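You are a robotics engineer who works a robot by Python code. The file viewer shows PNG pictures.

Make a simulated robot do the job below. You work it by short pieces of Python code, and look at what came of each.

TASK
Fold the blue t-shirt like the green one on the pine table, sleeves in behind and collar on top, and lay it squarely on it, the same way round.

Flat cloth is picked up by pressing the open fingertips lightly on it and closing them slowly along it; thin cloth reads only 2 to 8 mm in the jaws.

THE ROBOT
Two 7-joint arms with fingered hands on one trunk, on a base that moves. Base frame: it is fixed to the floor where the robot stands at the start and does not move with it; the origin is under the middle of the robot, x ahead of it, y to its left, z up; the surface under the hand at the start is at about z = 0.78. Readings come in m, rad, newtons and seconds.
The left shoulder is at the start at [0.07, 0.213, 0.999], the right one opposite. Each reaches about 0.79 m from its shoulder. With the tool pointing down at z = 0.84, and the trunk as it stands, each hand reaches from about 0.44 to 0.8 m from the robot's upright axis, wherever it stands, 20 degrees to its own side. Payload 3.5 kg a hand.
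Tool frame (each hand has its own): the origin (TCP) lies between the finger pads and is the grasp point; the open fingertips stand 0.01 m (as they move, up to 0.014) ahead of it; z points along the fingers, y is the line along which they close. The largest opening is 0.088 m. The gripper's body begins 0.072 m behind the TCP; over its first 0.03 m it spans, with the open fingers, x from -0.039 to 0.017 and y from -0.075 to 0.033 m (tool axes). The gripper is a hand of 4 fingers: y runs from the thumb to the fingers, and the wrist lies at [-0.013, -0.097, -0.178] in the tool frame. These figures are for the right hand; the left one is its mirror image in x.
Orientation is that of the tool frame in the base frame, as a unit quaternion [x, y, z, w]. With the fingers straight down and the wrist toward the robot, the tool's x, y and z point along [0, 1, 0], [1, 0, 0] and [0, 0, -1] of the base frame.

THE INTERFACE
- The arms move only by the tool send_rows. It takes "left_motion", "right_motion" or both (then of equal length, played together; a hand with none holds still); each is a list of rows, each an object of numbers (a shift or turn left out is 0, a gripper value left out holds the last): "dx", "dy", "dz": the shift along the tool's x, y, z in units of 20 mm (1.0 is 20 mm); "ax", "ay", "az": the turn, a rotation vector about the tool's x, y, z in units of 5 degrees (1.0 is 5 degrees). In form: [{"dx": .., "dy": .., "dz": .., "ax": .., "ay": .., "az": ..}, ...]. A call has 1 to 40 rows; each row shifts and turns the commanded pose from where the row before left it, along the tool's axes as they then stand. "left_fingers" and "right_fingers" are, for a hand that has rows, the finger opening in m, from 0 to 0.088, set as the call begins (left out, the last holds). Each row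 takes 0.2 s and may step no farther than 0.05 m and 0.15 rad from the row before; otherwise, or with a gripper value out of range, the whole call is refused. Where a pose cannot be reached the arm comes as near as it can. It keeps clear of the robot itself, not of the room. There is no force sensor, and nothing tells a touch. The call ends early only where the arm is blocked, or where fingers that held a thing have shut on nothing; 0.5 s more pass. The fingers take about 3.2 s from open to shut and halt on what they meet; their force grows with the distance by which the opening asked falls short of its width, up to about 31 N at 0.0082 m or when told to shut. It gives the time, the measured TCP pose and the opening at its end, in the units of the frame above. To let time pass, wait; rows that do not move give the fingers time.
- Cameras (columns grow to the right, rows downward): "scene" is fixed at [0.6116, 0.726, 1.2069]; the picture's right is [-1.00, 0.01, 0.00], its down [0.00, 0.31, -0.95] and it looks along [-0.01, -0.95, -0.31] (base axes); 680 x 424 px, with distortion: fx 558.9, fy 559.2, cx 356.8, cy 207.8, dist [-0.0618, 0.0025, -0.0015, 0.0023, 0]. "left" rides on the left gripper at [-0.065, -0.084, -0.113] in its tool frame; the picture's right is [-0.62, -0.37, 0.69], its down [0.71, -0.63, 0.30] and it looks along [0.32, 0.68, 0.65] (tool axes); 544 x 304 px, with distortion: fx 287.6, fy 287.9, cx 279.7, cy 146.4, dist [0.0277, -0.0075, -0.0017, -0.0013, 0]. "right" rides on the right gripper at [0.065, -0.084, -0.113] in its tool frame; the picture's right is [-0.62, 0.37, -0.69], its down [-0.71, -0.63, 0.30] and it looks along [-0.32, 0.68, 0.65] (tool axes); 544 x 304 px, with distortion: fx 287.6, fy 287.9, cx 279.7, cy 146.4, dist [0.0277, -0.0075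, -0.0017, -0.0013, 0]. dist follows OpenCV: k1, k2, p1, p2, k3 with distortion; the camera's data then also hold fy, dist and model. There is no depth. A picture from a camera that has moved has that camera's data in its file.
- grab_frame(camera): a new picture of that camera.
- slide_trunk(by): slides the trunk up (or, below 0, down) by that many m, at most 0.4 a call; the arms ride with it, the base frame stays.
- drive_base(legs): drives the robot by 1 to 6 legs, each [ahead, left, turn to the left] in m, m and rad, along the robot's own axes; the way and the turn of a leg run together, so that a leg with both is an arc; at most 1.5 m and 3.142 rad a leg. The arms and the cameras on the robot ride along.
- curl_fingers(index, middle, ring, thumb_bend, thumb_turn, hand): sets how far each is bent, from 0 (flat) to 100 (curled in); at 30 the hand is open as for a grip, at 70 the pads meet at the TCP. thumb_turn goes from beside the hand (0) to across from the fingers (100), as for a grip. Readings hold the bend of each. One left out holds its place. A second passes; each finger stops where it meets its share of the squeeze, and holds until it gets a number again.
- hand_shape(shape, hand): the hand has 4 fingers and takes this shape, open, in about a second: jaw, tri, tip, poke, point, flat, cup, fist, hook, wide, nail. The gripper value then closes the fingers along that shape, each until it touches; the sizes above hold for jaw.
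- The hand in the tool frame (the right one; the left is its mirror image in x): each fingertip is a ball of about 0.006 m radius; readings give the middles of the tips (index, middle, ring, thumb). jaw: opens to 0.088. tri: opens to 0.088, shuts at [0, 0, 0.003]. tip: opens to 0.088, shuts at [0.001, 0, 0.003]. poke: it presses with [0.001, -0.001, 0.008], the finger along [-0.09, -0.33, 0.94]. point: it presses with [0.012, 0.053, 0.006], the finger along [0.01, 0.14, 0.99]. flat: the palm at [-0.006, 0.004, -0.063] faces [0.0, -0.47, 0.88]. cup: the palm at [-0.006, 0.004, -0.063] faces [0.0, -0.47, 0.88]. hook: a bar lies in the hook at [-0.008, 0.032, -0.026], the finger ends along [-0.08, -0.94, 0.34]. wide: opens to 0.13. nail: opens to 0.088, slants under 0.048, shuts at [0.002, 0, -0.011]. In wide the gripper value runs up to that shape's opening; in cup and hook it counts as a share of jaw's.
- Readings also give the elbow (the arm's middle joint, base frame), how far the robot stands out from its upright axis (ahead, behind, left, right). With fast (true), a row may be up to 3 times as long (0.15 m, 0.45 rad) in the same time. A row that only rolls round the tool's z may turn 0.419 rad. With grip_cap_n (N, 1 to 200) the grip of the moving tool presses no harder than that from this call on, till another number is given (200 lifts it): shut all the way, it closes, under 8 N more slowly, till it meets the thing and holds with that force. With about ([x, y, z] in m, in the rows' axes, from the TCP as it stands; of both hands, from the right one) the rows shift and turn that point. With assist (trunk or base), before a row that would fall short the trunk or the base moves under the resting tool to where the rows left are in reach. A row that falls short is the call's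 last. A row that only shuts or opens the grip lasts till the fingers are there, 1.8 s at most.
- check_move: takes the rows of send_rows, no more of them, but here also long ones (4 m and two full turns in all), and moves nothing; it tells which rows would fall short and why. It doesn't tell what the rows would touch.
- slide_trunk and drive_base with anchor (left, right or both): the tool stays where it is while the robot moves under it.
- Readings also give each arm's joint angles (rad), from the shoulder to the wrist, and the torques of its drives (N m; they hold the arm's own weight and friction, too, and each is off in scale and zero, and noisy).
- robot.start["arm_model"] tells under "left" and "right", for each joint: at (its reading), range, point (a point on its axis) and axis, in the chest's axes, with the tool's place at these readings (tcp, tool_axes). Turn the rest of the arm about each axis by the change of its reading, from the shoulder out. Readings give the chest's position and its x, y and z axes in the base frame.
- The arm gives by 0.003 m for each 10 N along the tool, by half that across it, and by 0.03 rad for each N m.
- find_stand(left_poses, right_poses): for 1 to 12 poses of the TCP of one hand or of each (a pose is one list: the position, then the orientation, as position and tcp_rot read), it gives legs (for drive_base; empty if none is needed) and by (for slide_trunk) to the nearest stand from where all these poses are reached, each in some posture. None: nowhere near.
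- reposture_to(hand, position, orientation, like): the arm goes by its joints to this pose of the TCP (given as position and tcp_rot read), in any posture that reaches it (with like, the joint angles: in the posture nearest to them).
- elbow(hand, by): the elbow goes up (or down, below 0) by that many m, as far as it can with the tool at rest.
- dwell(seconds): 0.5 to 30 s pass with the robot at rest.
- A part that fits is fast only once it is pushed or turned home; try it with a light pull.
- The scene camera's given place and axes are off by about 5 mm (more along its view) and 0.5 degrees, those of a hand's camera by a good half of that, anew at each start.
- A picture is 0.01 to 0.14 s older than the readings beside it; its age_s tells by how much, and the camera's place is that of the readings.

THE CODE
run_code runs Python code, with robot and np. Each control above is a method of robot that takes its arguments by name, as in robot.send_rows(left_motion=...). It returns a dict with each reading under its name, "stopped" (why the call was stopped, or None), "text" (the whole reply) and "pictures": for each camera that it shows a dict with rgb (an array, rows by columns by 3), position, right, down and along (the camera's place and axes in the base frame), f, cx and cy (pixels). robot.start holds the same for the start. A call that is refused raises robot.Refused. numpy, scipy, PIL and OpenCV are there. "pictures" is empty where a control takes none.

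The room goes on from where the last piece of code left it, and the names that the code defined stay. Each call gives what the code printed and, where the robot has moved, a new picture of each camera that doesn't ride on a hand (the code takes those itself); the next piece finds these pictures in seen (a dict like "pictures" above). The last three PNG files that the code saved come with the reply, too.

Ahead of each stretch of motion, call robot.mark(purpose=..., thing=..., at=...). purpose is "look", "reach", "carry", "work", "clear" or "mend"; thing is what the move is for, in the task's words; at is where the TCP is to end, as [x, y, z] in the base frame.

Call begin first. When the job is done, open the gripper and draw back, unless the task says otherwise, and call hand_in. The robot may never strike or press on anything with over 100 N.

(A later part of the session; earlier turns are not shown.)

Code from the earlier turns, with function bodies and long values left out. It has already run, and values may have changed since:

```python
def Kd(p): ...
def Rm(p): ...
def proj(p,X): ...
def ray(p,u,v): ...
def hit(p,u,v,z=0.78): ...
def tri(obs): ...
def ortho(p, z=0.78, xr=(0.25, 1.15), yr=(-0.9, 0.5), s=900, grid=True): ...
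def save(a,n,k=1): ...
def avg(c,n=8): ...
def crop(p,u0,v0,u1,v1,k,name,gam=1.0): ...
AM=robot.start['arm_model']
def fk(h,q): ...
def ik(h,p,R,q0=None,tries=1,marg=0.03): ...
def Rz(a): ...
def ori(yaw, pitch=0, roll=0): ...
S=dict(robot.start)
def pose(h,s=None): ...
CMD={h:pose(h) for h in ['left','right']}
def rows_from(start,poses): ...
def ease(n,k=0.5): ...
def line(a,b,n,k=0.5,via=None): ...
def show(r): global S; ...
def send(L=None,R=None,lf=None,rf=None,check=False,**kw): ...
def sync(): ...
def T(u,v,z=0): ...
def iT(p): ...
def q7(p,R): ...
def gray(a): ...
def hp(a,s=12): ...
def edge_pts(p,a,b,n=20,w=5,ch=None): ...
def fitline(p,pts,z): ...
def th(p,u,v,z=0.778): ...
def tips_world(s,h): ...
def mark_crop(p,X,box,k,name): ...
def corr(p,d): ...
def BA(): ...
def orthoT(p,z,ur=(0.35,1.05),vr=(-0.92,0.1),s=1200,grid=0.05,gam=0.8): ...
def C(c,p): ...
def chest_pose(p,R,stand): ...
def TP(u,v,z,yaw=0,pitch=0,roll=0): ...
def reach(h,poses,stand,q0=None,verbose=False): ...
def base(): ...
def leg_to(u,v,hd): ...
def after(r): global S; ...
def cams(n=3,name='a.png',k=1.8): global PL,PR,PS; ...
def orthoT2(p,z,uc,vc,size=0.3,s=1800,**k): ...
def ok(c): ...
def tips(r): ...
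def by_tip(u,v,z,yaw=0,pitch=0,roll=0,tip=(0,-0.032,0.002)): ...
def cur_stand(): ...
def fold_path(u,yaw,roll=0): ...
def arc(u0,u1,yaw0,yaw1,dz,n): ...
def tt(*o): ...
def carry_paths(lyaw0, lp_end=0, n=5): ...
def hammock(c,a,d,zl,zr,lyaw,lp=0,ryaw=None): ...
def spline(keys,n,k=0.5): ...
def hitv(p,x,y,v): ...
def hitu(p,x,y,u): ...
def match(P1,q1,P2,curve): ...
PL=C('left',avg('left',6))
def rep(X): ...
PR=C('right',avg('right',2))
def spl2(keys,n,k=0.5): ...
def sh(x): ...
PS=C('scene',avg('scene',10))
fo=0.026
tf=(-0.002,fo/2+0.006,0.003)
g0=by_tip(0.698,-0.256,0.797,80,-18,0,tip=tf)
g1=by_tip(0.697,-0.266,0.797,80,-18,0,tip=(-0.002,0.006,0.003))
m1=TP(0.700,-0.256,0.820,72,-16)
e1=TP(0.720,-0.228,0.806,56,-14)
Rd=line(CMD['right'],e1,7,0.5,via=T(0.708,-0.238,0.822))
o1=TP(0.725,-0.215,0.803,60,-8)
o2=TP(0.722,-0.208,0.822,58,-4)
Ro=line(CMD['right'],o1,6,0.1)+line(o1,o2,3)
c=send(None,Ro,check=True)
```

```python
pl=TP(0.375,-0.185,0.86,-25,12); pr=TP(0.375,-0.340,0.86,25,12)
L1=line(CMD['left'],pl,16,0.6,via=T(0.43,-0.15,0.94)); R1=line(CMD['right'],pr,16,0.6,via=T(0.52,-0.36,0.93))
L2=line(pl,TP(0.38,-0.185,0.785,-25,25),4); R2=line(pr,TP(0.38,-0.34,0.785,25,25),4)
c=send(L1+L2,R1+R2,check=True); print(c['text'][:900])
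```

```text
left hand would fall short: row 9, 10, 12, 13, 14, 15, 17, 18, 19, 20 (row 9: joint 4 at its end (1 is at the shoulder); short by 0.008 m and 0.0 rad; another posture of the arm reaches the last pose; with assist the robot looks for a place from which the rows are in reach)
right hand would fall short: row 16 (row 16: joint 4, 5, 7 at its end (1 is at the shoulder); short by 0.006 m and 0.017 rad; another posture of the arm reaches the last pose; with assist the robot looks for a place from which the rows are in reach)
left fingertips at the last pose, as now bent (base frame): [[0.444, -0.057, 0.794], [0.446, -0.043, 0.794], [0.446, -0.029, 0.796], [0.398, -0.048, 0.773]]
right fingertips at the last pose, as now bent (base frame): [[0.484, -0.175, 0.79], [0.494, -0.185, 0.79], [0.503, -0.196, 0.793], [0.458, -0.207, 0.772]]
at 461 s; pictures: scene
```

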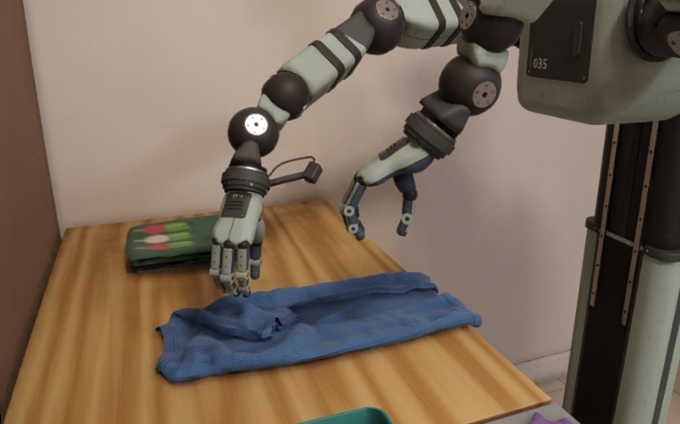

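```python
print(AM['left']['range']); print(AM['right']['range']); print(S['trunk travel left (down, up)'])
def seq(s):
    v=-0.185 if s>0 else -0.34; y=-25*s
    return [TP(0.45,v,0.88,y,5),TP(0.375,v,0.85,y,12),TP(0.38,v,0.785,y,25),TP(0.39,v,0.83,y,20),TP(0.43,v,0.90,y,15),TP(0.50,v,0.96,y,15),TP(0.58,v,0.98,y,15)]
for st in [(0.09,-0.241,0,1.275),(0.04,-0.245,0,1.23),(0.02,-0.245,0,1.23),(0.04,-0.245,0,1.27)]:
    print(st)
    print(reach('left',seq(1),st,verbose=True)); print(reach('right',seq(-1),st,verbose=True))
```

```text
[[-1.15192, 2.96706], [-0.40143, 2.56563], [-2.56563, 2.56563], [0.03491, 2.51327], [-1.46608, 1.46608], [-2.00713, 2.00713], [-3.00197, 3.00197]]
[[-1.15192, 2.96706], [-0.40143, 2.56563], [-2.56563, 2.56563], [0.03491, 2.51327], [-1.46608, 1.46608], [-2.00713, 2.00713], [-3.00197, 3.00197]]
[-0.794, 0.046]
(0.09, -0.241, 0, 1.275)
left [ 0.45  -0.185  0.88 ] 0.0 [ 1.75  0.08  0.44  2.21  0.16  1.09 -0.46] elbow [0.36 0.22 0.03]
left [ 0.375 -0.185  0.85 ] 0.0 [ 1.52 -0.18  0.29  2.26  0.17  1.55 -0.24] elbow [ 0.35  0.15 -0.04]
left [ 0.38  -0.185  0.785] 0.0 [ 1.19 -0.34  0.04  1.91  0.18  1.77 -0.03] elbow [ 0.31  0.11 -0.13]
left [ 0.39  -0.185  0.83 ] 0.0 [ 1.41 -0.31  0.15  2.12  0.17  1.68 -0.09] elbow [ 0.34  0.12 -0.07]
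left [ 0.43  -0.185  0.9  ] 0.0 [ 1.78 -0.23  0.28  2.32  0.16  1.43 -0.11] elbow [0.35 0.14 0.03]
left [ 0.5   -0.185  0.96 ] 0.0 [ 2.1  -0.19  0.19  2.31 -0.21  1.1  -0.35] elbow [0.33 0.15 0.12]
left [ 0.58  -0.185  0.98 ] 0.0 [ 2.16 -0.15  0.15  2.08 -0.22  0.8  -0.33] elbow [0.32 0.16 0.14]
[0, 0, 0, 0, 0, 0, 0]
right [ 0.45 -0.34  0.88] 0.0 [ 1.67  0.42  0.38  2.25 -0.28  1.04 -1.14] elbow [ 0.34 -0.32  0.  ]
right [ 0.375 -0.34   0.85 ] 0.0 [ 0.85  0.67  0.66  2.25 -1.44  0.87 -2.66] elbow [ 0.23 -0.38 -0.18]
right [ 0.38  -0.34   0.785] 0.0 [ 0.61  0.61  0.73  1.81 -1.44  0.55 -2.46] elbow [ 0.19 -0.37 -0.22]
right [ 0.39 -0.34  0.83] 0.0 [ 0.74  0.69  0.73  2.08 -1.39  0.68 -2.58] elbow [ 0.21 -0.38 -0.19]
right [ 0.43 -0.34  0.9 ] 0.0 [ 1.05  0.8   0.76  2.34 -1.13  0.94 -2.46] elbow [ 0.25 -0.41 -0.13]
right [ 0.5  -0.34  0.96] 0.0 [ 1.52  0.89  0.89  2.35 -0.07  0.98 -1.49] elbow [ 0.27 -0.43 -0.03]
right [ 0.58 -0.34  0.98] 0.0 [ 1.65  0.8   1.    2.12  0.26  0.75 -1.18] elbow [ 0.29 -0.41  0.  ]
[0, 0, 0, 0, 0, 0, 0]
(0.04, -0.245, 0, 1.23)
left [ 0.45  -0.185  0.88 ] 0.0 [ 1.92  0.18  0.5   2.19  0.23  0.87 -0.46] elbow [0.35 0.25 0.08]
left [ 0.375 -0.185  0.85 ] 0.0 [ 1.79 -0.22  0.27  2.32  0.11  1.37 -0.16] elbow [0.35 0.14 0.04]
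left [ 0.38  -0.185  0.785] 0.0 [ 1.43 -0.37  0.05  2.04  0.16  1.68  0.03] elbow [ 0.33  0.1  -0.07]
left [ 0.39  -0.185  0.83 ] 0.0 [ 1.67 -0.36  0.14  2.21  0.15  1.54  0.02] elbow [ 0.34  0.11 -0.  ]
left [ 0.43  -0.185  0.9  ] 0.0 [ 2.05 -0.37  0.08  2.33 -0.32  1.2  -0.26] elbow [0.32 0.1  0.1 ]
left [ 0.5   -0.185  0.96 ] 0.0 [ 2.3  -0.32  0.06  2.23 -0.34  0.86 -0.23] elbow [0.3  0.12 0.17]
left [ 0.58  -0.185  0.98 ] 0.0 [ 2.28 -0.27  0.01  1.95 -0.34  0.59 -0.19] elbow [0.3  0.13 0.16]
[0, 0, 0, 0, 0, 0, 0]
right [ 0.45 -0.34  0.88] 0.0 [ 1.88  0.42  0.5   2.23  0.12  0.86 -0.78] elbow [ 0.34 -0.32  0.06]
right [ 0.375 -0.34   0.85 ] 0.0 [ 1.26  0.62  0.49  2.33 -1.22  1.04 -2.29] elbow [ 0.29 -0.37 -0.1 ]
right [ 0.38  -0.34   0.785] 0.0 [ 0.89  0.59  0.59  1.96 -1.44  0.7  -2.41] elbow [ 0.25 -0.36 -0.18]
right [ 0.39 -0.34  0.83] 0.0 [ 1.07  0.65  0.58  2.19 -1.33  0.85 -2.42] elbow [ 0.27 -0.38 -0.14]
right [ 0.43 -0.34  0.9 ] 0.0 [ 1.55  0.78  0.64  2.36 -0.47  1.03 -1.7 ] elbow [ 0.29 -0.41 -0.03]
right [ 0.5  -0.34  0.96] 0.0 [ 1.92  0.71  0.75  2.27  0.24  0.81 -0.96] elbow [ 0.3  -0.39  0.06]
right [ 0.58 -0.34  0.98] 0.0 [ 1.95  0.63  0.81  1.98  0.29  0.55 -0.92] elbow [ 0.31 -0.37  0.07]
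[0, 0, 0, 0, 0, 0, 0]
(0.02, -0.245, 0, 1.23)
left [ 0.45  -0.185  0.88 ] 0.0 [ 1.93  0.18  0.5   2.13  0.21  0.8  -0.5 ] elbow [0.35 0.25 0.08]
left [ 0.375 -0.185  0.85 ] 0.0 [ 1.84 -0.27  0.16  2.28 -0.17  1.29 -0.31] elbow [0.35 0.13 0.05]
left [ 0.38  -0.185  0.785] 0.0 [ 1.45 -0.37  0.07  2.    0.29  1.62  0.16] elbow [ 0.34  0.1  -0.06]
left [ 0.39  -0.185  0.83 ] 0.0 [ 1.68 -0.37  0.19  2.16  0.48  1.48  0.32] elbow [0.34 0.1  0.  ]
left [ 0.43  -0.185  0.9  ] 0.0 [ 2.07 -0.37  0.05  2.27 -0.34  1.13 -0.26] elbow [0.32 0.1  0.11]
left [ 0.5   -0.185  0.96 ] 0.0 [ 2.28 -0.33  0.03  2.16 -0.36  0.8  -0.21] elbow [0.3  0.12 0.16]
left [ 0.58  -0.185  0.98 ] 0.0 [ 2.25 -0.28 -0.02  1.87 -0.35  0.54 -0.17] elbow [0.31 0.13 0.16]
[0, 0, 0, 0, 0, 0, 0]
right [ 0.45 -0.34  0.88] 0.0 [ 1.89  0.42  0.52  2.16  0.13  0.79 -0.78] elbow [ 0.34 -0.32  0.06]
right [ 0.375 -0.34   0.85 ] 0.0 [ 1.45  0.54  0.38  2.29 -1.    1.06 -1.93] elbow [ 0.32 -0.36 -0.06]
right [ 0.38  -0.34   0.785] 0.0 [ 1.01  0.51  0.47  1.92 -1.44  0.77 -2.27] elbow [ 0.28 -0.35 -0.16]
right [ 0.39 -0.34  0.83] 0.0 [ 1.22  0.57  0.45  2.14 -1.29  0.9  -2.22] elbow [ 0.3  -0.36 -0.11]
right [ 0.43 -0.34  0.9 ] 0.0 [ 1.7   0.68  0.55  2.3  -0.35  0.99 -1.44] elbow [ 0.31 -0.39  0.01]
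right [ 0.5  -0.34  0.96] 0.0 [ 1.99  0.62  0.65  2.19  0.16  0.75 -0.91] elbow [ 0.3  -0.37  0.08]
right [ 0.58 -0.34  0.98] 0.0 [ 2.    0.55  0.71  1.9   0.21  0.49 -0.87] elbow [ 0.31 -0.35  0.09]
[0, 0, 0, 0, 0, 0, 0]
(0.04, -0.245, 0, 1.27)
left [ 0.45  -0.185  0.88 ] 0.0 [ 1.8   0.14  0.44  2.09  0.1   0.91 -0.56] elbow [0.36 0.24 0.04]
left [ 0.375 -0.185  0.85 ] 0.0 [ 1.67 -0.32  0.1   2.2  -0.19  1.38 -0.32] elbow [ 0.35  0.12 -0.  ]
left [ 0.38  -0.185  0.785] 0.0 [ 1.29 -0.37  0.02  1.87  0.26  1.64  0.12] elbow [ 0.32  0.11 -0.1 ]
left [ 0.39  -0.185  0.83 ] 0.0 [ 1.52 -0.37  0.11  2.07  0.29  1.53  0.14] elbow [ 0.34  0.1  -0.04]
left [ 0.43  -0.185  0.9  ] 0.0 [ 1.89 -0.37  0.03  2.22 -0.34  1.25 -0.3 ] elbow [0.34 0.11 0.06]
left [ 0.5   -0.185  0.96 ] 0.0 [ 2.14 -0.33  0.03  2.16 -0.34  0.93 -0.25] elbow [0.32 0.12 0.13]
left [ 0.58  -0.185  0.98 ] 0.0 [ 2.15 -0.29 -0.02  1.9  -0.34  0.66 -0.2 ] elbow [0.32 0.13 0.13]
[0, 0, 0, 0, 0, 0, 0]
right [ 0.45 -0.34  0.88] 0.0 [ 1.74  0.42  0.48  2.13 -0.02  0.88 -0.92] elbow [ 0.34 -0.32  0.02]
right [ 0.375 -0.34   0.85 ] 0.0 [ 1.23  0.53  0.42  2.18 -1.2   1.01 -2.14] elbow [ 0.3  -0.35 -0.11]
right [ 0.38  -0.34   0.785] 0.0 [ 0.87  0.48  0.5   1.76 -1.44  0.73 -2.23] elbow [ 0.26 -0.34 -0.19]
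right [ 0.39 -0.34  0.83] 0.0 [ 1.06  0.55  0.49  2.02 -1.34  0.84 -2.26] elbow [ 0.28 -0.35 -0.15]
right [ 0.43 -0.34  0.9 ] 0.0 [ 1.47  0.66  0.53  2.24 -0.73  0.99 -1.8 ] elbow [ 0.31 -0.38 -0.05]
right [ 0.5  -0.34  0.96] 0.0 [ 1.81  0.67  0.67  2.19  0.01  0.85 -1.13] elbow [ 0.31 -0.38  0.04]
right [ 0.58 -0.34  0.98] 0.0 [ 1.85  0.6   0.75  1.93  0.15  0.59 -1.  ] elbow [ 0.32 -0.36  0.05]
[0, 0, 0, 0, 0, 0, 0]
at 461 s; pictures: none, as the robot has not moved
```

```python
pl=TP(0.378,-0.185,0.845,-25,10); pr=TP(0.378,-0.340,0.845,25,10)
robot.mark(purpose='reach',thing='blue t-shirt hem corners',at=pl[0].round(3).tolist())
r=robot.slide_trunk(by=0.043); after(r)
L1=line(CMD['left'],pl,15,0.6,via=T(0.45,-0.16,0.88)); R1=line(CMD['right'],pr,15,0.6,via=T(0.52,-0.36,0.88))
L2=line(pl,TP(0.38,-0.185,0.785,-25,22),4); R2=line(pr,TP(0.38,-0.34,0.785,25,22),4)
c=send(L1+L2,R1+R2,check=True); print(c['text'][:900])
```

```text
t 462.5 stopped None base [0.1653, -0.1975, 0.335] chest z 1.2733 out [0.68, 0.26, 0.37, 0.27]
left [0.5702 0.0647 1.0119] err mm [0. 0. 0.] rot err [0. 0. 0.] w 0.0394 q [2.274, 0.34, 0.494, 2.185, 0.358, 0.438, -0.396] tq [11.96, -0.34, 3.17, -1.53, -0.28, 0.32, 0.0]
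right [0.7499 0.0436 0.9346] err mm [0. 0. 0.] rot err [0. 0. 0.] w 0.033 q [1.599, -0.113, 0.661, 0.716, 0.209, -0.52, -1.14] tq [17.69, 0.43, 3.11, -3.56, -0.53, 0.25, 0.05]
base in table frame [ 0.09  -0.241  0.   ] -0.20591386311742
every row is in reach
left fingertips at the last pose, as now bent (base frame): [[0.445, -0.057, 0.792], [0.446, -0.043, 0.792], [0.447, -0.029, 0.794], [0.397, -0.048, 0.774]]
right fingertips at the last pose, as now bent (base frame): [[0.484, -0.175, 0.789], [0.494, -0.185, 0.789], [0.503, -0.196, 0.792], [0.457, -0.208, 0.773]]
at 462 s; pictures: scene
```

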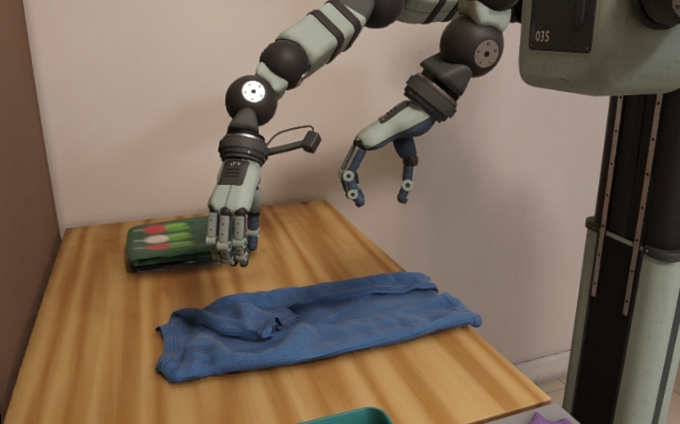

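```python
P0L,P0R=C('left',avg('left',3)),C('right',avg('right',3))
r=send(L1,R1,lf=0.05,rf=0.05)
cams(4,'a.png')
crop(PS,370,230,540,380,6,'b.png',0.7)
save(np.hstack([orthoT(PL,0.785,(0.3,0.87),(-0.45,-0.08),1400),orthoT(PR,0.785,(0.3,0.87),(-0.45,-0.08),1400)]),'c.png')
```

```text
t 466.7 stopped None base [0.1653, -0.1975, 0.335] chest z 1.2741 out [0.43, 0.26, 0.28, 0.45]
left [ 0.4182 -0.0512  0.8457] err mm [ 0.2 -2.3  0.7] rot err [-0.2  0.1  0.1] w 0.0477 q [1.548, -0.312, 0.101, 2.257, -0.36, 1.518, -0.518] tq [9.47, -0.25, 0.77, 2.06, -0.32, 0.38, -0.05]
right [ 0.4698 -0.1939  0.8441] err mm [ 0.3  1.2 -0.9] rot err [ 0.3 -0.3  0.1] w 0.0486 q [0.888, 0.621, 0.614, 2.238, -1.456, 0.927, -2.628] tq [5.48, 1.18, 2.14, 3.79, -0.41, -0.38, -0.08]
at 467 s; pictures: scene, a.png, b.png, c.png
```

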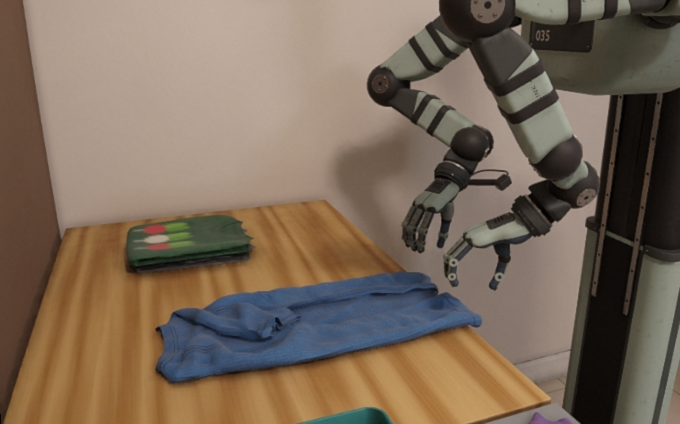

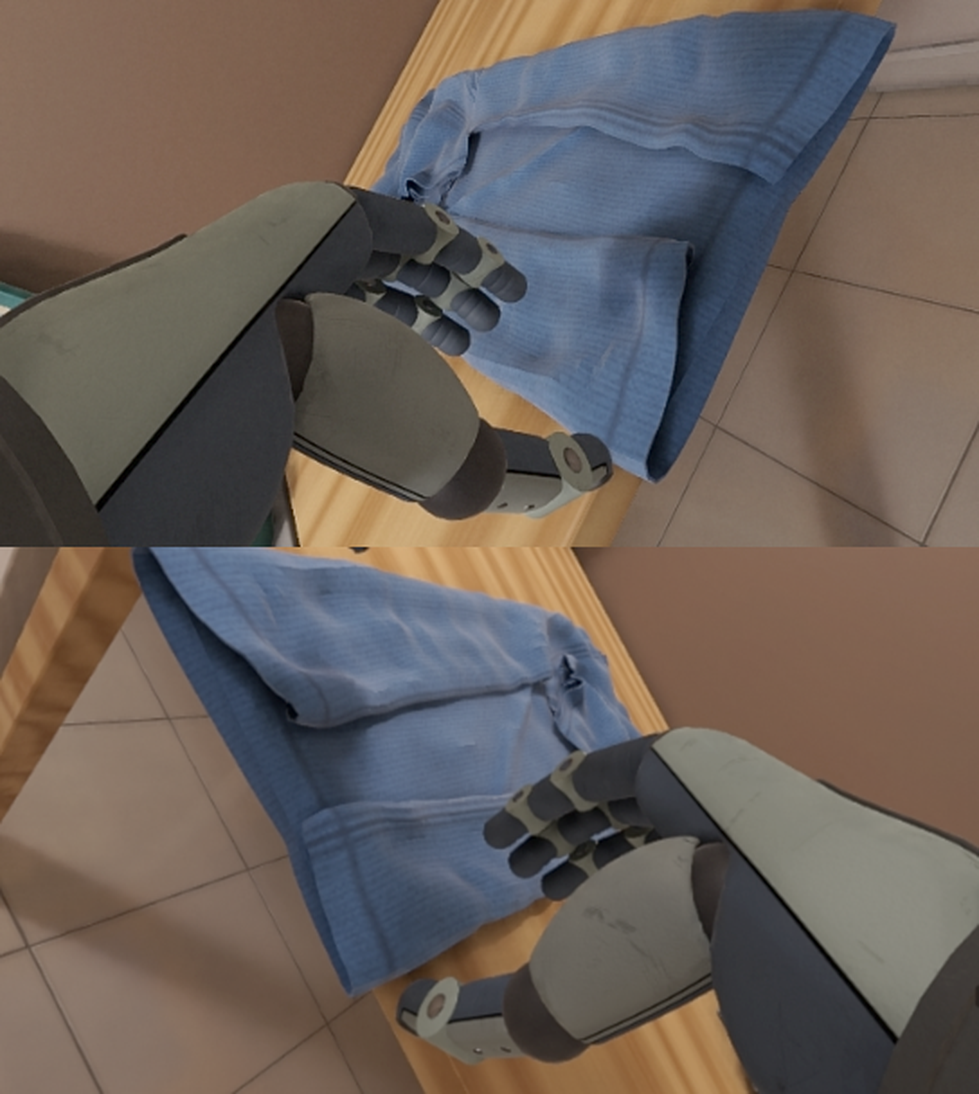

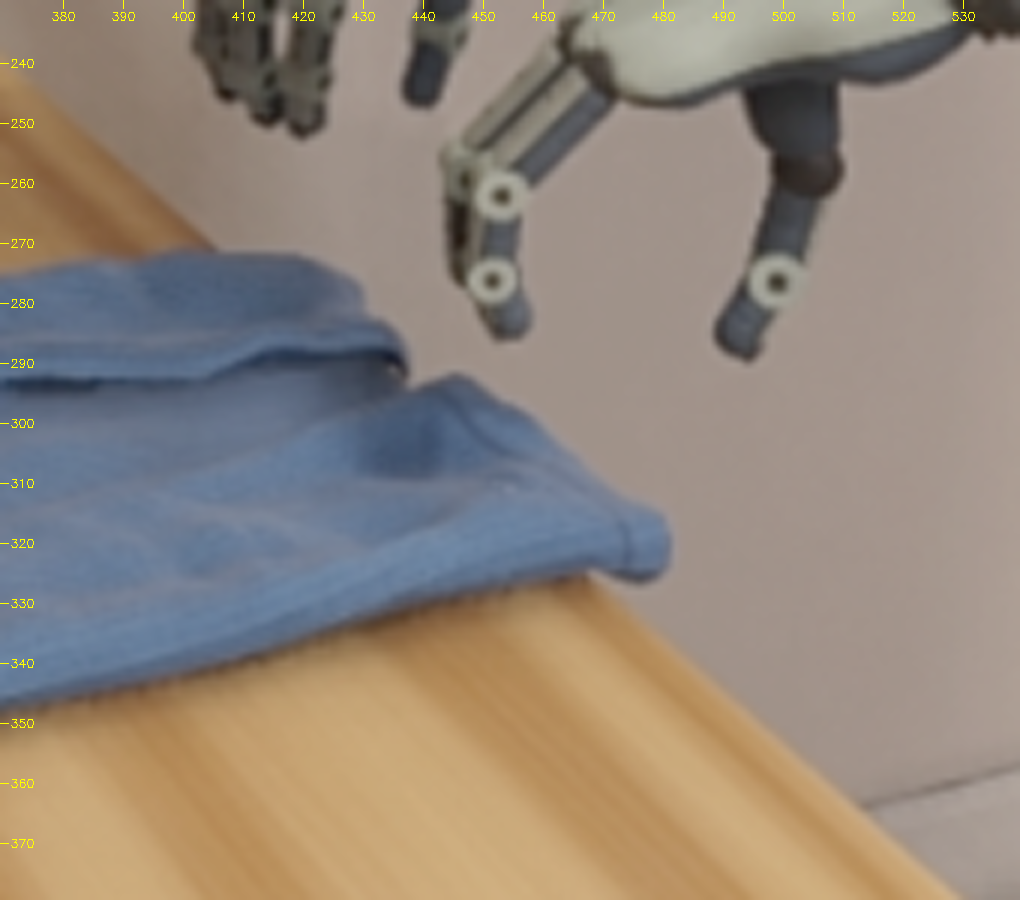

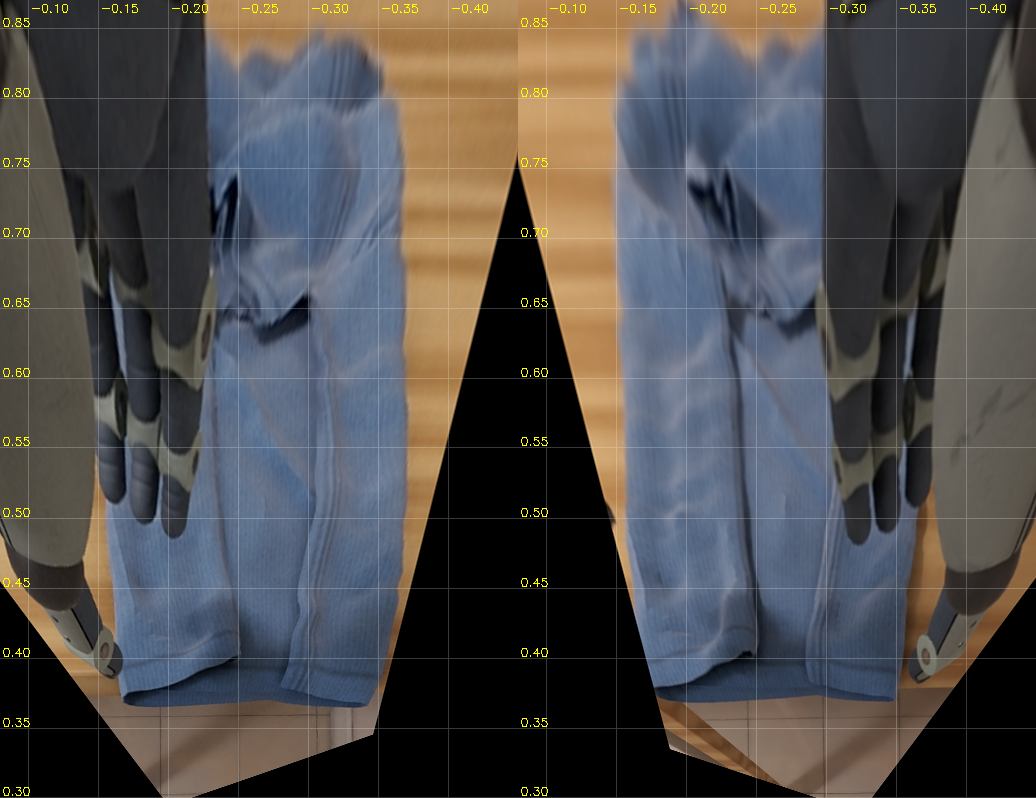

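```python
crop(PL,320,0,520,304,3.5,'a.png',0.7); crop(PR,60,0,260,304,3.5,'b.png',0.7)
print('L corner',tt((PL,365,268),(PS,481,324)), tt((PL,360,255),(PS,481,318)))
print('R corner',tt((PL,497,14),(PR,195,248)))
print('L flap',tt((PL,383,136),(PR,163,94)))
print('R flap',tt((PL,430,101),(PR,168,152)))
for P,q in [(PL,(321,300)),(PL,(338,268)),(PR,(208,250)),(PR,(233,300))]:
    print(iT(hit(P,*q,0.779)).round(4))
```

```text
L corner (array([ 0.3738, -0.1667,  0.776 ]), array([0.0002, 0.0002])) (array([ 0.3733, -0.1718,  0.7847]), array([0.0017, 0.0017]))
R corner (array([ 0.3738, -0.35  ,  0.7769]), array([0.0021, 0.0021]))
L flap (array([ 0.3972, -0.2493,  0.7903]), array([0.0005, 0.0005]))
R flap (array([ 0.3889, -0.2858,  0.7761]), array([0.0019, 0.0019]))
[ 0.39   -0.1318  0.779 ]
[ 0.3894 -0.1558  0.779 ]
[ 0.3826 -0.3559  0.779 ]
[ 0.3828 -0.3914  0.779 ]
at 467 s; pictures: a.png, b.png
```

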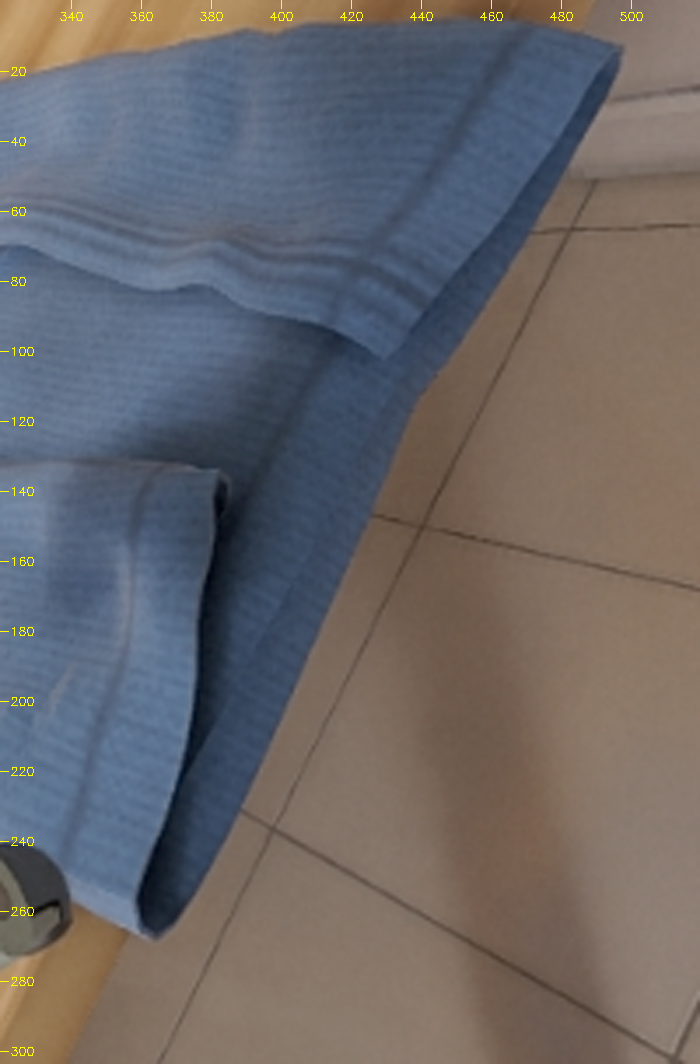

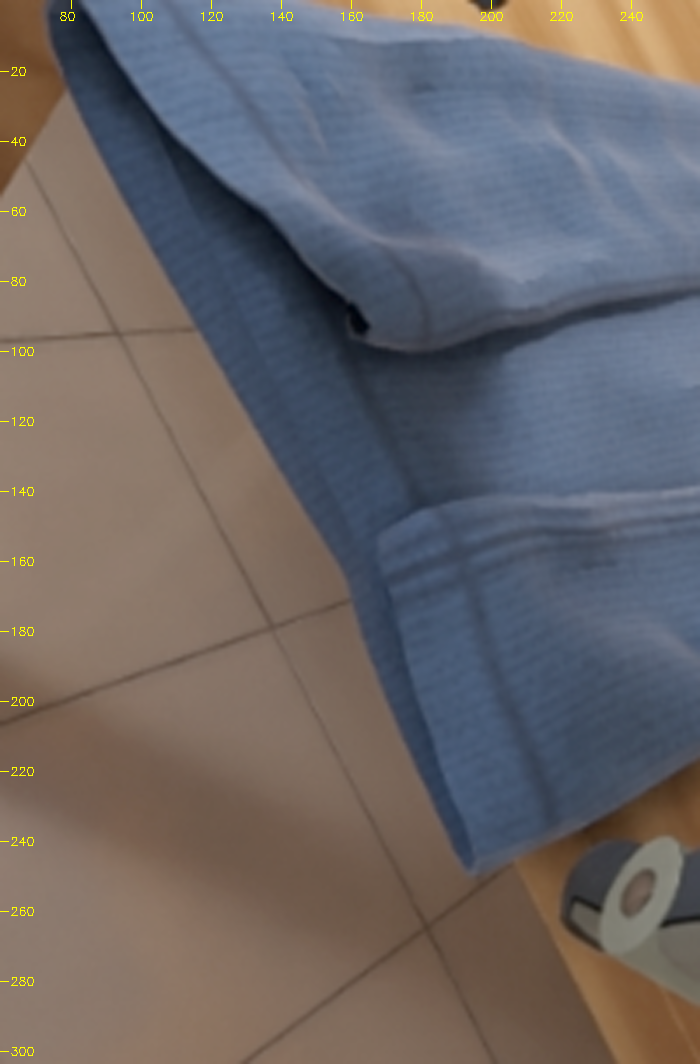

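```python
botL=[(365,268),(375,255),(390,228),(405,195),(420,160),(438,114),(460,83),(480,50),(497,16)]
botR=[(73,8),(85,45),(100,72),(120,102),(140,135),(159,165),(168,195),(180,225),(195,249)]
print('kink',tt((PL,438,114),(PR,159,165)))
# the hem edge runs along the baseline, so use the known u of the overhang to get its height
for P,cv in [(PL,botL),(PR,botR)]:
    for q in cv:
        print(q,[iT(hit(P,*q,z)).round(3)[:2].tolist() for z in (0.755,0.765,0.775)])
topL=[(359,255),(366,238),(373,215),(376,190),(380,160),(383,136)]
for q in topL: print('flapL',q,[iT(hit(PL,*q,z)).round(3)[:2].tolist() for z in (0.78,0.79)])
topR=[(195,245),(188,222),(178,195),(172,170),(168,152)]
for q in topR: print('flapR',q,[iT(hit(PR,*q,z)).round(3)[:2].tolist() for z in (0.775,0.785)])
print(iT(PL['position']),iT(PR['position']))
```

```text
kink (array([ 0.3957, -0.2876,  0.7521]), array([0.0021, 0.0021]))
(365, 268) [[0.388, -0.162], [0.381, -0.164], [0.374, -0.166]]
(375, 255) [[0.385, -0.174], [0.379, -0.175], [0.372, -0.177]]
(390, 228) [[0.384, -0.195], [0.378, -0.196], [0.371, -0.196]]
(405, 195) [[0.385, -0.221], [0.379, -0.22], [0.372, -0.219]]
(420, 160) [[0.387, -0.249], [0.381, -0.246], [0.374, -0.244]]
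(438, 114) [[0.391, -0.286], [0.384, -0.281], [0.377, -0.277]]
(460, 83) [[0.387, -0.312], [0.38, -0.306], [0.374, -0.3]]
(480, 50) [[0.385, -0.338], [0.378, -0.331], [0.372, -0.324]]
(497, 16) [[0.385, -0.366], [0.379, -0.358], [0.372, -0.349]]
(73, 8) [[0.392, -0.158], [0.384, -0.167], [0.377, -0.176]]
(85, 45) [[0.387, -0.189], [0.38, -0.196], [0.373, -0.204]]
(100, 72) [[0.387, -0.211], [0.381, -0.217], [0.374, -0.223]]
(120, 102) [[0.391, -0.235], [0.384, -0.24], [0.377, -0.245]]
(140, 135) [[0.393, -0.263], [0.386, -0.266], [0.379, -0.269]]
(159, 165) [[0.396, -0.288], [0.389, -0.29], [0.381, -0.292]]
(168, 195) [[0.392, -0.311], [0.384, -0.312], [0.377, -0.313]]
(180, 225) [[0.39, -0.334], [0.382, -0.334], [0.375, -0.333]]
(195, 249) [[0.392, -0.354], [0.385, -0.353], [0.377, -0.351]]
flapL (359, 255) [[0.379, -0.172], [0.372, -0.173]]
flapL (366, 238) [[0.38, -0.183], [0.373, -0.184]]
flapL (373, 215) [[0.383, -0.198], [0.375, -0.199]]
flapL (376, 190) [[0.39, -0.214], [0.382, -0.213]]
flapL (380, 160) [[0.398, -0.235], [0.39, -0.233]]
flapL (383, 136) [[0.406, -0.252], [0.397, -0.249]]
flapR (195, 245) [[0.379, -0.349], [0.371, -0.348]]
flapR (188, 222) [[0.382, -0.334], [0.374, -0.334]]
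flapR (178, 195) [[0.384, -0.315], [0.376, -0.316]]
flapR (172, 170) [[0.389, -0.298], [0.381, -0.3]]
flapR (168, 152) [[0.392, -0.285], [0.384, -0.288]]
[ 0.26112842 -0.20260758  0.94379022] [ 0.25990785 -0.32543704  0.93828101]
at 467 s; pictures: none, as the robot has not moved
```

```python
def thumb(s,u,z,d,pitch,dv=0):
    du,dz,v=(0,0,-0.182) if s>0 else (0.006,0.004,-0.335)
    return by_tip(u+du,v-s*dv,z+dz,-25*s,pitch,0,tip=(0,-d/2,0.003))
o=0.062; d0=o+0.012
tab=[(0.381,0.760,31),(0.381,0.765,30),(0.381,0.769,29),(0.381,0.773,27),(0.381,0.776,25),(0.381,0.778,22),(0.381,0.779,19),(0.382,0.780,16),(0.384,0.782,13),(0.386,0.784,11),(0.390,0.786,10)]
seqs={}
for s,h in ((1,'left'),(-1,'right')):
    a=thumb(s,0.363,0.757,d0,31); b=thumb(s,0.381,0.756,d0,31)
    A=line(CMD[h],a,7,0.5,via=T(0.375,-0.188 if s>0 else -0.331,0.82))+line(a,b,3)
    B=[thumb(s,u,z,max(0.013,d0-0.0055*(i+1)),p) for i,(u,z,p) in enumerate(tab)]
    seqs[h]=(A,B)
    print(h,[iT(p+R@np.array([0.005*-s,d0/2,0.003])).round(3).tolist() for p,R in A[4:]])
    print([iT(p+R@np.array([0.005*-s,max(0.013,d0-0.0055*(i+1))/2,0.003])).round(3).tolist() for i,(p,R) in enumerate(B)])
    print('thumb A',[iT(p+R@np.array([0,-d0/2,0.003])).round(3).tolist() for p,R in A])
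c=send(seqs['left'][0]+seqs['left'][1],seqs['right'][0]+seqs['right'][1],check=True); print(c['text'][:700])
```

```text
left [[0.413, -0.211, 0.811], [0.416, -0.212, 0.802], [0.418, -0.213, 0.795], [0.424, -0.213, 0.795], [0.431, -0.213, 0.794], [0.436, -0.213, 0.794]]
[[0.432, -0.211, 0.795], [0.428, -0.21, 0.796], [0.424, -0.208, 0.797], [0.421, -0.206, 0.797], [0.417, -0.204, 0.796], [0.413, -0.203, 0.793], [0.409, -0.201, 0.791], [0.406, -0.199, 0.788], [0.404, -0.197, 0.788], [0.401, -0.194, 0.788], [0.4, -0.192, 0.788]]
thumb A [[0.345, -0.171, 0.829], [0.346, -0.172, 0.82], [0.348, -0.174, 0.807], [0.351, -0.176, 0.793], [0.355, -0.178, 0.778], [0.36, -0.18, 0.766], [0.363, -0.182, 0.757], [0.368, -0.182, 0.757], [0.376, -0.182, 0.756], [0.381, -0.182, 0.756]]
right [[0.417, -0.307, 0.813], [0.421, -0.305, 0.805], [0.424, -0.304, 0.799], [0.43, -0.304, 0.799], [0.437, -0.304, 0.798], [0.442, -0.304, 0.798]]
[[0.438, -0.306, 0.799], [0.434, -0.307, 0.8], [0.43, -0.309, 0.801], [0.427, -0.311, 0.801], [0.423, -0.313, 0.8], [0.419, -0.314, 0.797], [0.415, -0.316, 0.795], [0.412, -0.318, 0.792], [0.41, -0.32, 0.792], [0.407, -0.323, 0.792], [0.406, -0.325, 0.792]]
thumb A [[0.345, -0.353, 0.829], [0.346, -0.351, 0.82], [0.349, -0.347, 0.808], [0.353, -0.343, 0.794], [0.359, -0.34, 0.781], [0.364, -0.337, 0.769], [0.369, -0.335, 0.761], [0.374, -0.335, 0.761], [0.382, -0.335, 0.76], [0.387, -0.335, 0.76]]
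every row is in reach
left fingertips at the last pose, as now bent (base frame): [[0.465, -0.053, 0.793], [0.466, -0.039, 0.793], [0.467, -0.025, 0.796], [0.405, -0.041, 0.783]]
right fingertips at the last pose, as now bent (base frame): [[0.508, -0.154, 0.796], [0.518, -0.164, 0.796], [0.527, -0.174, 0.799], [0.467, -0.201, 0.785]]
at 467 s; pictures: scene
```

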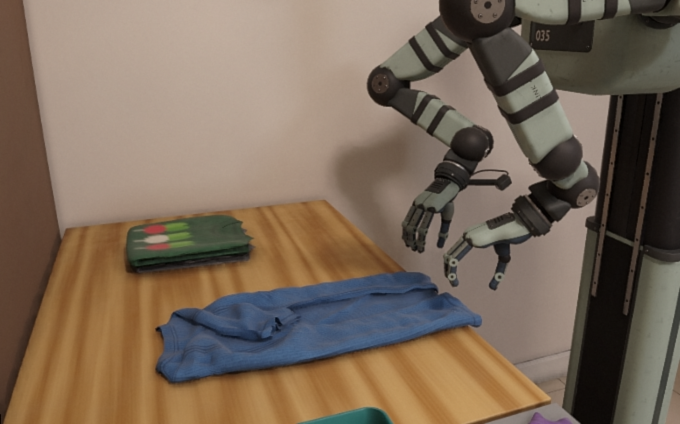

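```python
robot.mark(purpose='reach',thing='blue t-shirt hem corners',at=seqs['left'][1][-1][0].round(3).tolist())
r=send(seqs['left'][0],seqs['right'][0],lf=o,rf=o)
cams(4,'a.png')
for h in ('left','right'): print([iT(t).round(4) for t in tips_world(S,h)])
crop(PS,390,240,540,360,7,'b.png',0.7)
```

```text
t 469.2 stopped None base [0.1653, -0.1975, 0.335] chest z 1.2739 out [0.39, 0.26, 0.28, 0.44]
left [ 0.4501 -0.0502  0.7778] err mm [ 0.3 -2.1  0.2] rot err [ 0.2 -0.1  0. ] w 0.0605 q [1.15, -0.363, 0.002, 1.796, 0.166, 1.803, -0.017] tq [8.43, -2.14, 0.69, 1.75, -0.14, 0.6, -0.05]
right [ 0.4972 -0.1659  0.7811] err mm [-0.7  0.4 -0.5] rot err [ 0.3 -0.  -0. ] w 0.0598 q [0.463, 0.616, 1.011, 1.7, -1.286, 0.394, -2.464] tq [4.67, 1.4, 1.72, 3.54, -0.64, -0.43, 0.0]
[array([ 0.4348, -0.2157,  0.7934]), array([ 0.4418, -0.2029,  0.7943]), array([ 0.4469, -0.1902,  0.797 ]), array([ 0.3794, -0.1843,  0.7572])]
[array([ 0.4411, -0.3036,  0.7975]), array([ 0.4476, -0.316 ,  0.7972]), array([ 0.4525, -0.3288,  0.7996]), array([ 0.3849, -0.3352,  0.76  ])]
at 469 s; pictures: scene, a.png, b.png
```

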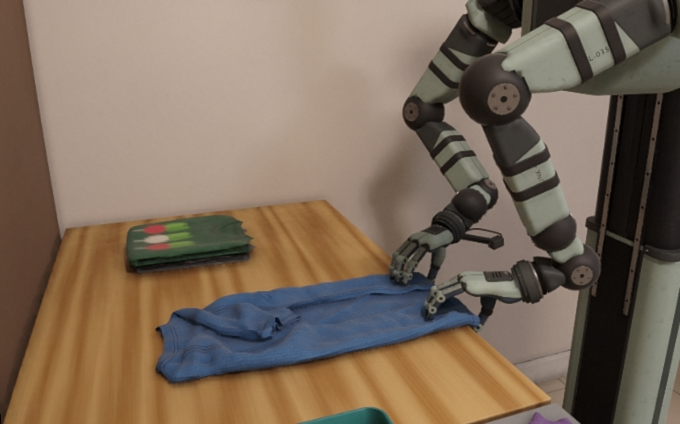

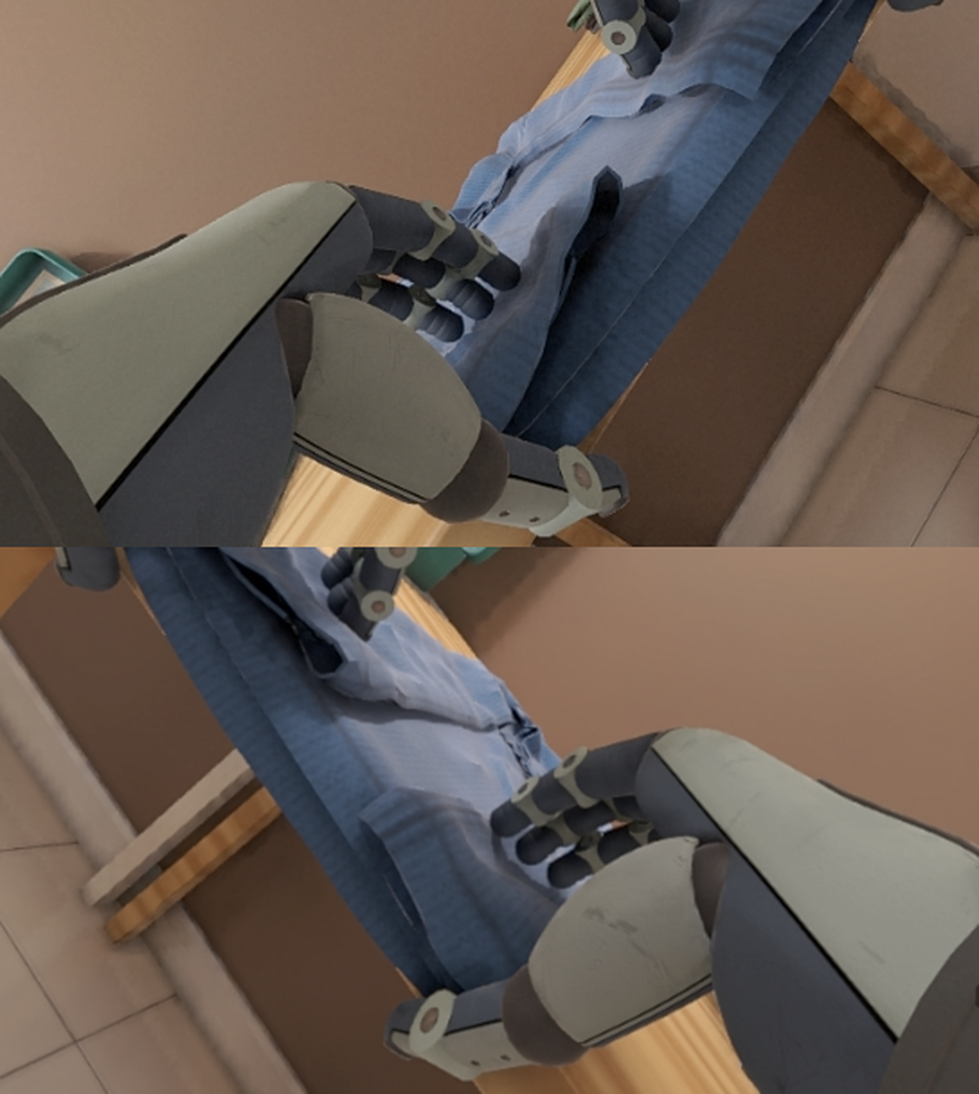

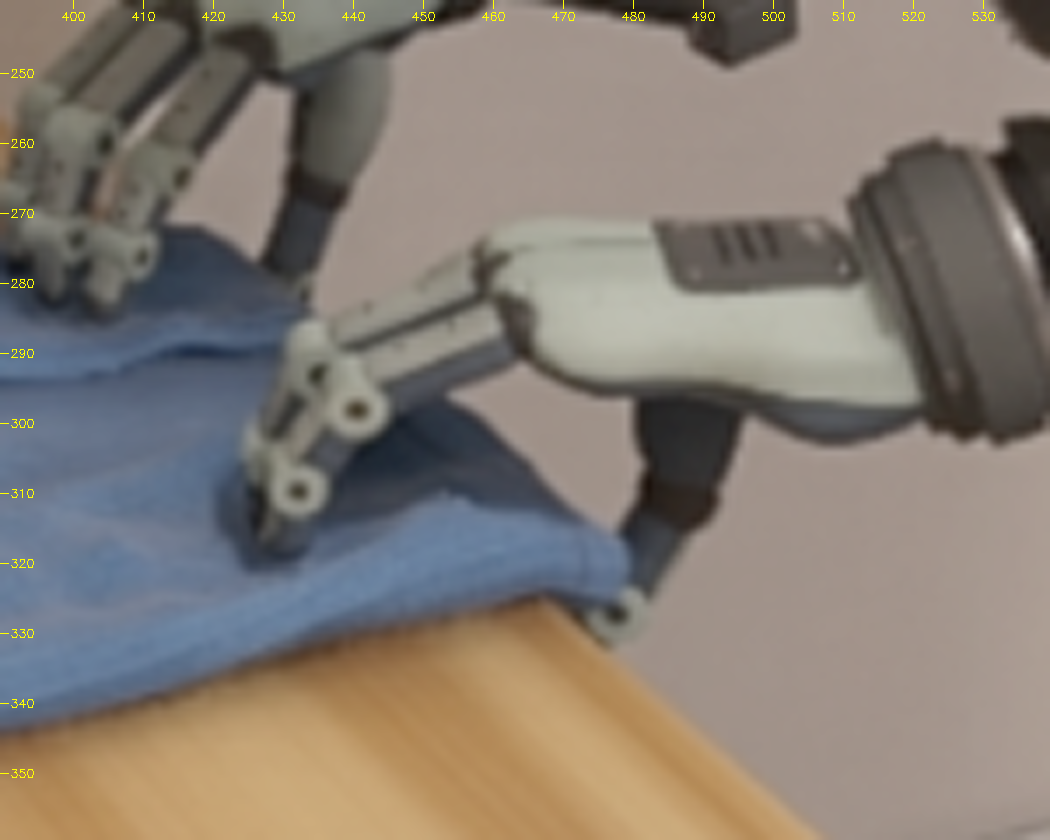

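```python
crop(PL,250,170,400,304,6,'a.png',0.6); crop(PR,180,170,330,304,6,'b.png',0.6)
for P,q in [(PL,(331,248)),(PL,(361,203)),(PR,(222,237)),(PR,(72,20))]:
    print(q,[iT(hit(P,*q,z)).round(3).tolist() for z in (0.75,0.755,0.76)])
print(iT(PL['position']),iT(PR['position']))
```

```text
(331, 248) [[0.404, -0.187, 0.75], [0.396, -0.188, 0.755], [0.388, -0.189, 0.76]]
(361, 203) [[0.404, -0.216, 0.75], [0.396, -0.215, 0.755], [0.387, -0.214, 0.76]]
(222, 237) [[0.408, -0.325, 0.75], [0.4, -0.325, 0.755], [0.391, -0.324, 0.76]]
(72, 20) [[0.406, -0.18, 0.75], [0.397, -0.188, 0.755], [0.389, -0.197, 0.76]]
[ 0.2650295  -0.2004512   0.83351566] [ 0.27040835 -0.31907349  0.83245702]
at 469 s; pictures: a.png, b.png
```

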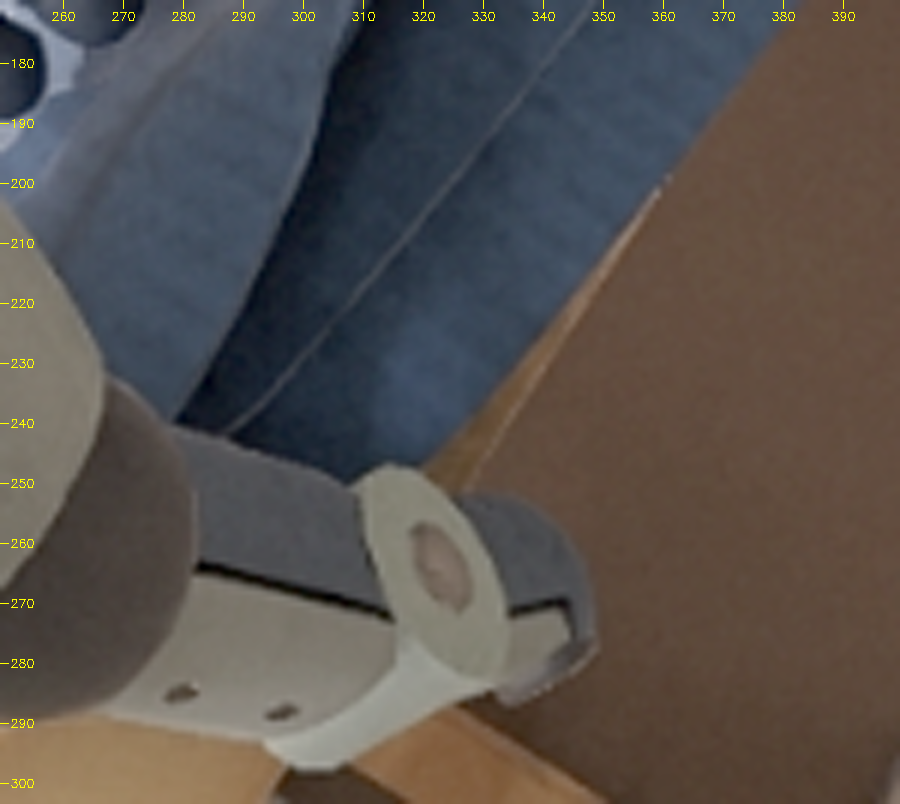

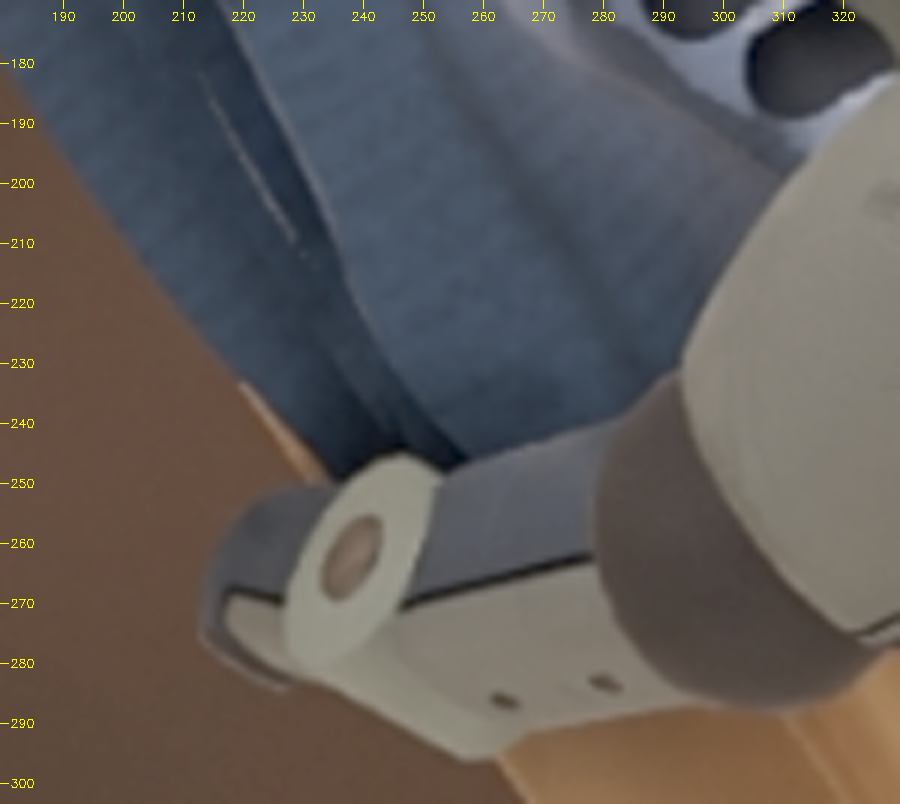

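```python
tab=[(0.3835,0.759,31),(0.384,0.764,30),(0.384,0.769,29),(0.384,0.773,27),(0.384,0.776,25),(0.384,0.778,22),(0.384,0.779,19),(0.384,0.780,16),(0.385,0.782,13),(0.387,0.784,11),(0.391,0.786,10)]
B={h:[thumb(s,u-(0.001 if s<0 else 0),z,max(0.013,d0-0.0055*(i+1)),p,dv=(-0.002 if s>0 else 0)) for i,(u,z,p) in enumerate(tab)] for s,h in ((1,'left'),(-1,'right'))}
r=send(B['left']+[B['left'][-1]],B['right']+[B['right'][-1]],lf=0.0,rf=0.0)
print(iT(CMD['left'][0]),iT(CMD['right'][0]))
l1=TP(0.405,-0.186,0.835,-24,8); r1=TP(0.409,-0.333,0.838,24,8)
La=line(CMD['left'],l1,5); Ra=line(CMD['right'],r1,5)
c=send(La,Ra,check=True); print(c['text'][:300])
if ok(c):
    robot.mark(purpose='work',thing='blue t-shirt: fold the hem up to the shoulders',at=T(0.80,-0.189,0.80).round(3).tolist())
    r=send(La,Ra)
cams(4,'a.png')
crop(PS,360,210,540,360,6,'b.png',0.7)
```

```text
t 472.1 stopped None base [0.1653, -0.1975, 0.335] chest z 1.2742 out [0.42, 0.26, 0.28, 0.47]
left [ 0.436  -0.0441  0.7928] err mm [ 1.3 -3.6  2.7] rot err [-0.  -0.2 -0. ] w 0.0 q [1.422, -0.321, 0.162, 2.035, 0.25, 1.422, 0.0] tq [7.37, 0.07, -0.04, 2.43, 0.27, -0.68, -0.1]
right [ 0.4892 -0.1789  0.7943] err mm [0.  1.3 0.2] rot err [ 0.6 -0.3 -0.1] w 0.0 q [0.623, 0.749, 1.072, 2.021, -0.925, 0.815, -2.412] tq [4.97, 3.23, 1.82, 3.16, -0.4, 0.02, -0.07]
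[ 0.3965525  -0.18258917  0.79012655] [ 0.4015525  -0.33241083  0.79412655]
every row is in reach
left fingertips at the last pose, as now bent (base frame): [[0.448, -0.049, 0.832], [0.449, -0.034, 0.832], [0.444, -0.019, 0.834], [0.437, -0.042, 0.831]]
right fingertips at the last pose, as now bent (base frame): [[0.496, -0.171, 0.833], [0.506, -0.182, 0.833], [0.512, -0.
t 474.6 stopped None base [0.1653, -0.1975, 0.335] chest z 1.274 out [0.43, 0.26, 0.27, 0.48]
left [ 0.4438 -0.0429  0.8351] err mm [ 0.  -2.   0.1] rot err [-0.  -0.3  0.1] w 0.0 q [1.559, -0.159, 0.342, 2.182, 0.33, 1.374, -0.099] tq [9.71, -0.38, 1.01, 1.97, -0.07, 0.46, -0.01]
right [ 0.4966 -0.177   0.8371] err mm [ 0.2  1.2 -0.9] rot err [0.5 0.1 0.2] w 0.0 q [0.717, 0.805, 1.087, 2.192, -0.869, 0.956, -2.417] tq [5.7, 2.3, 2.65, 4.18, -0.52, -0.23, -0.1]
at 475 s; pictures: scene, a.png, b.png
```

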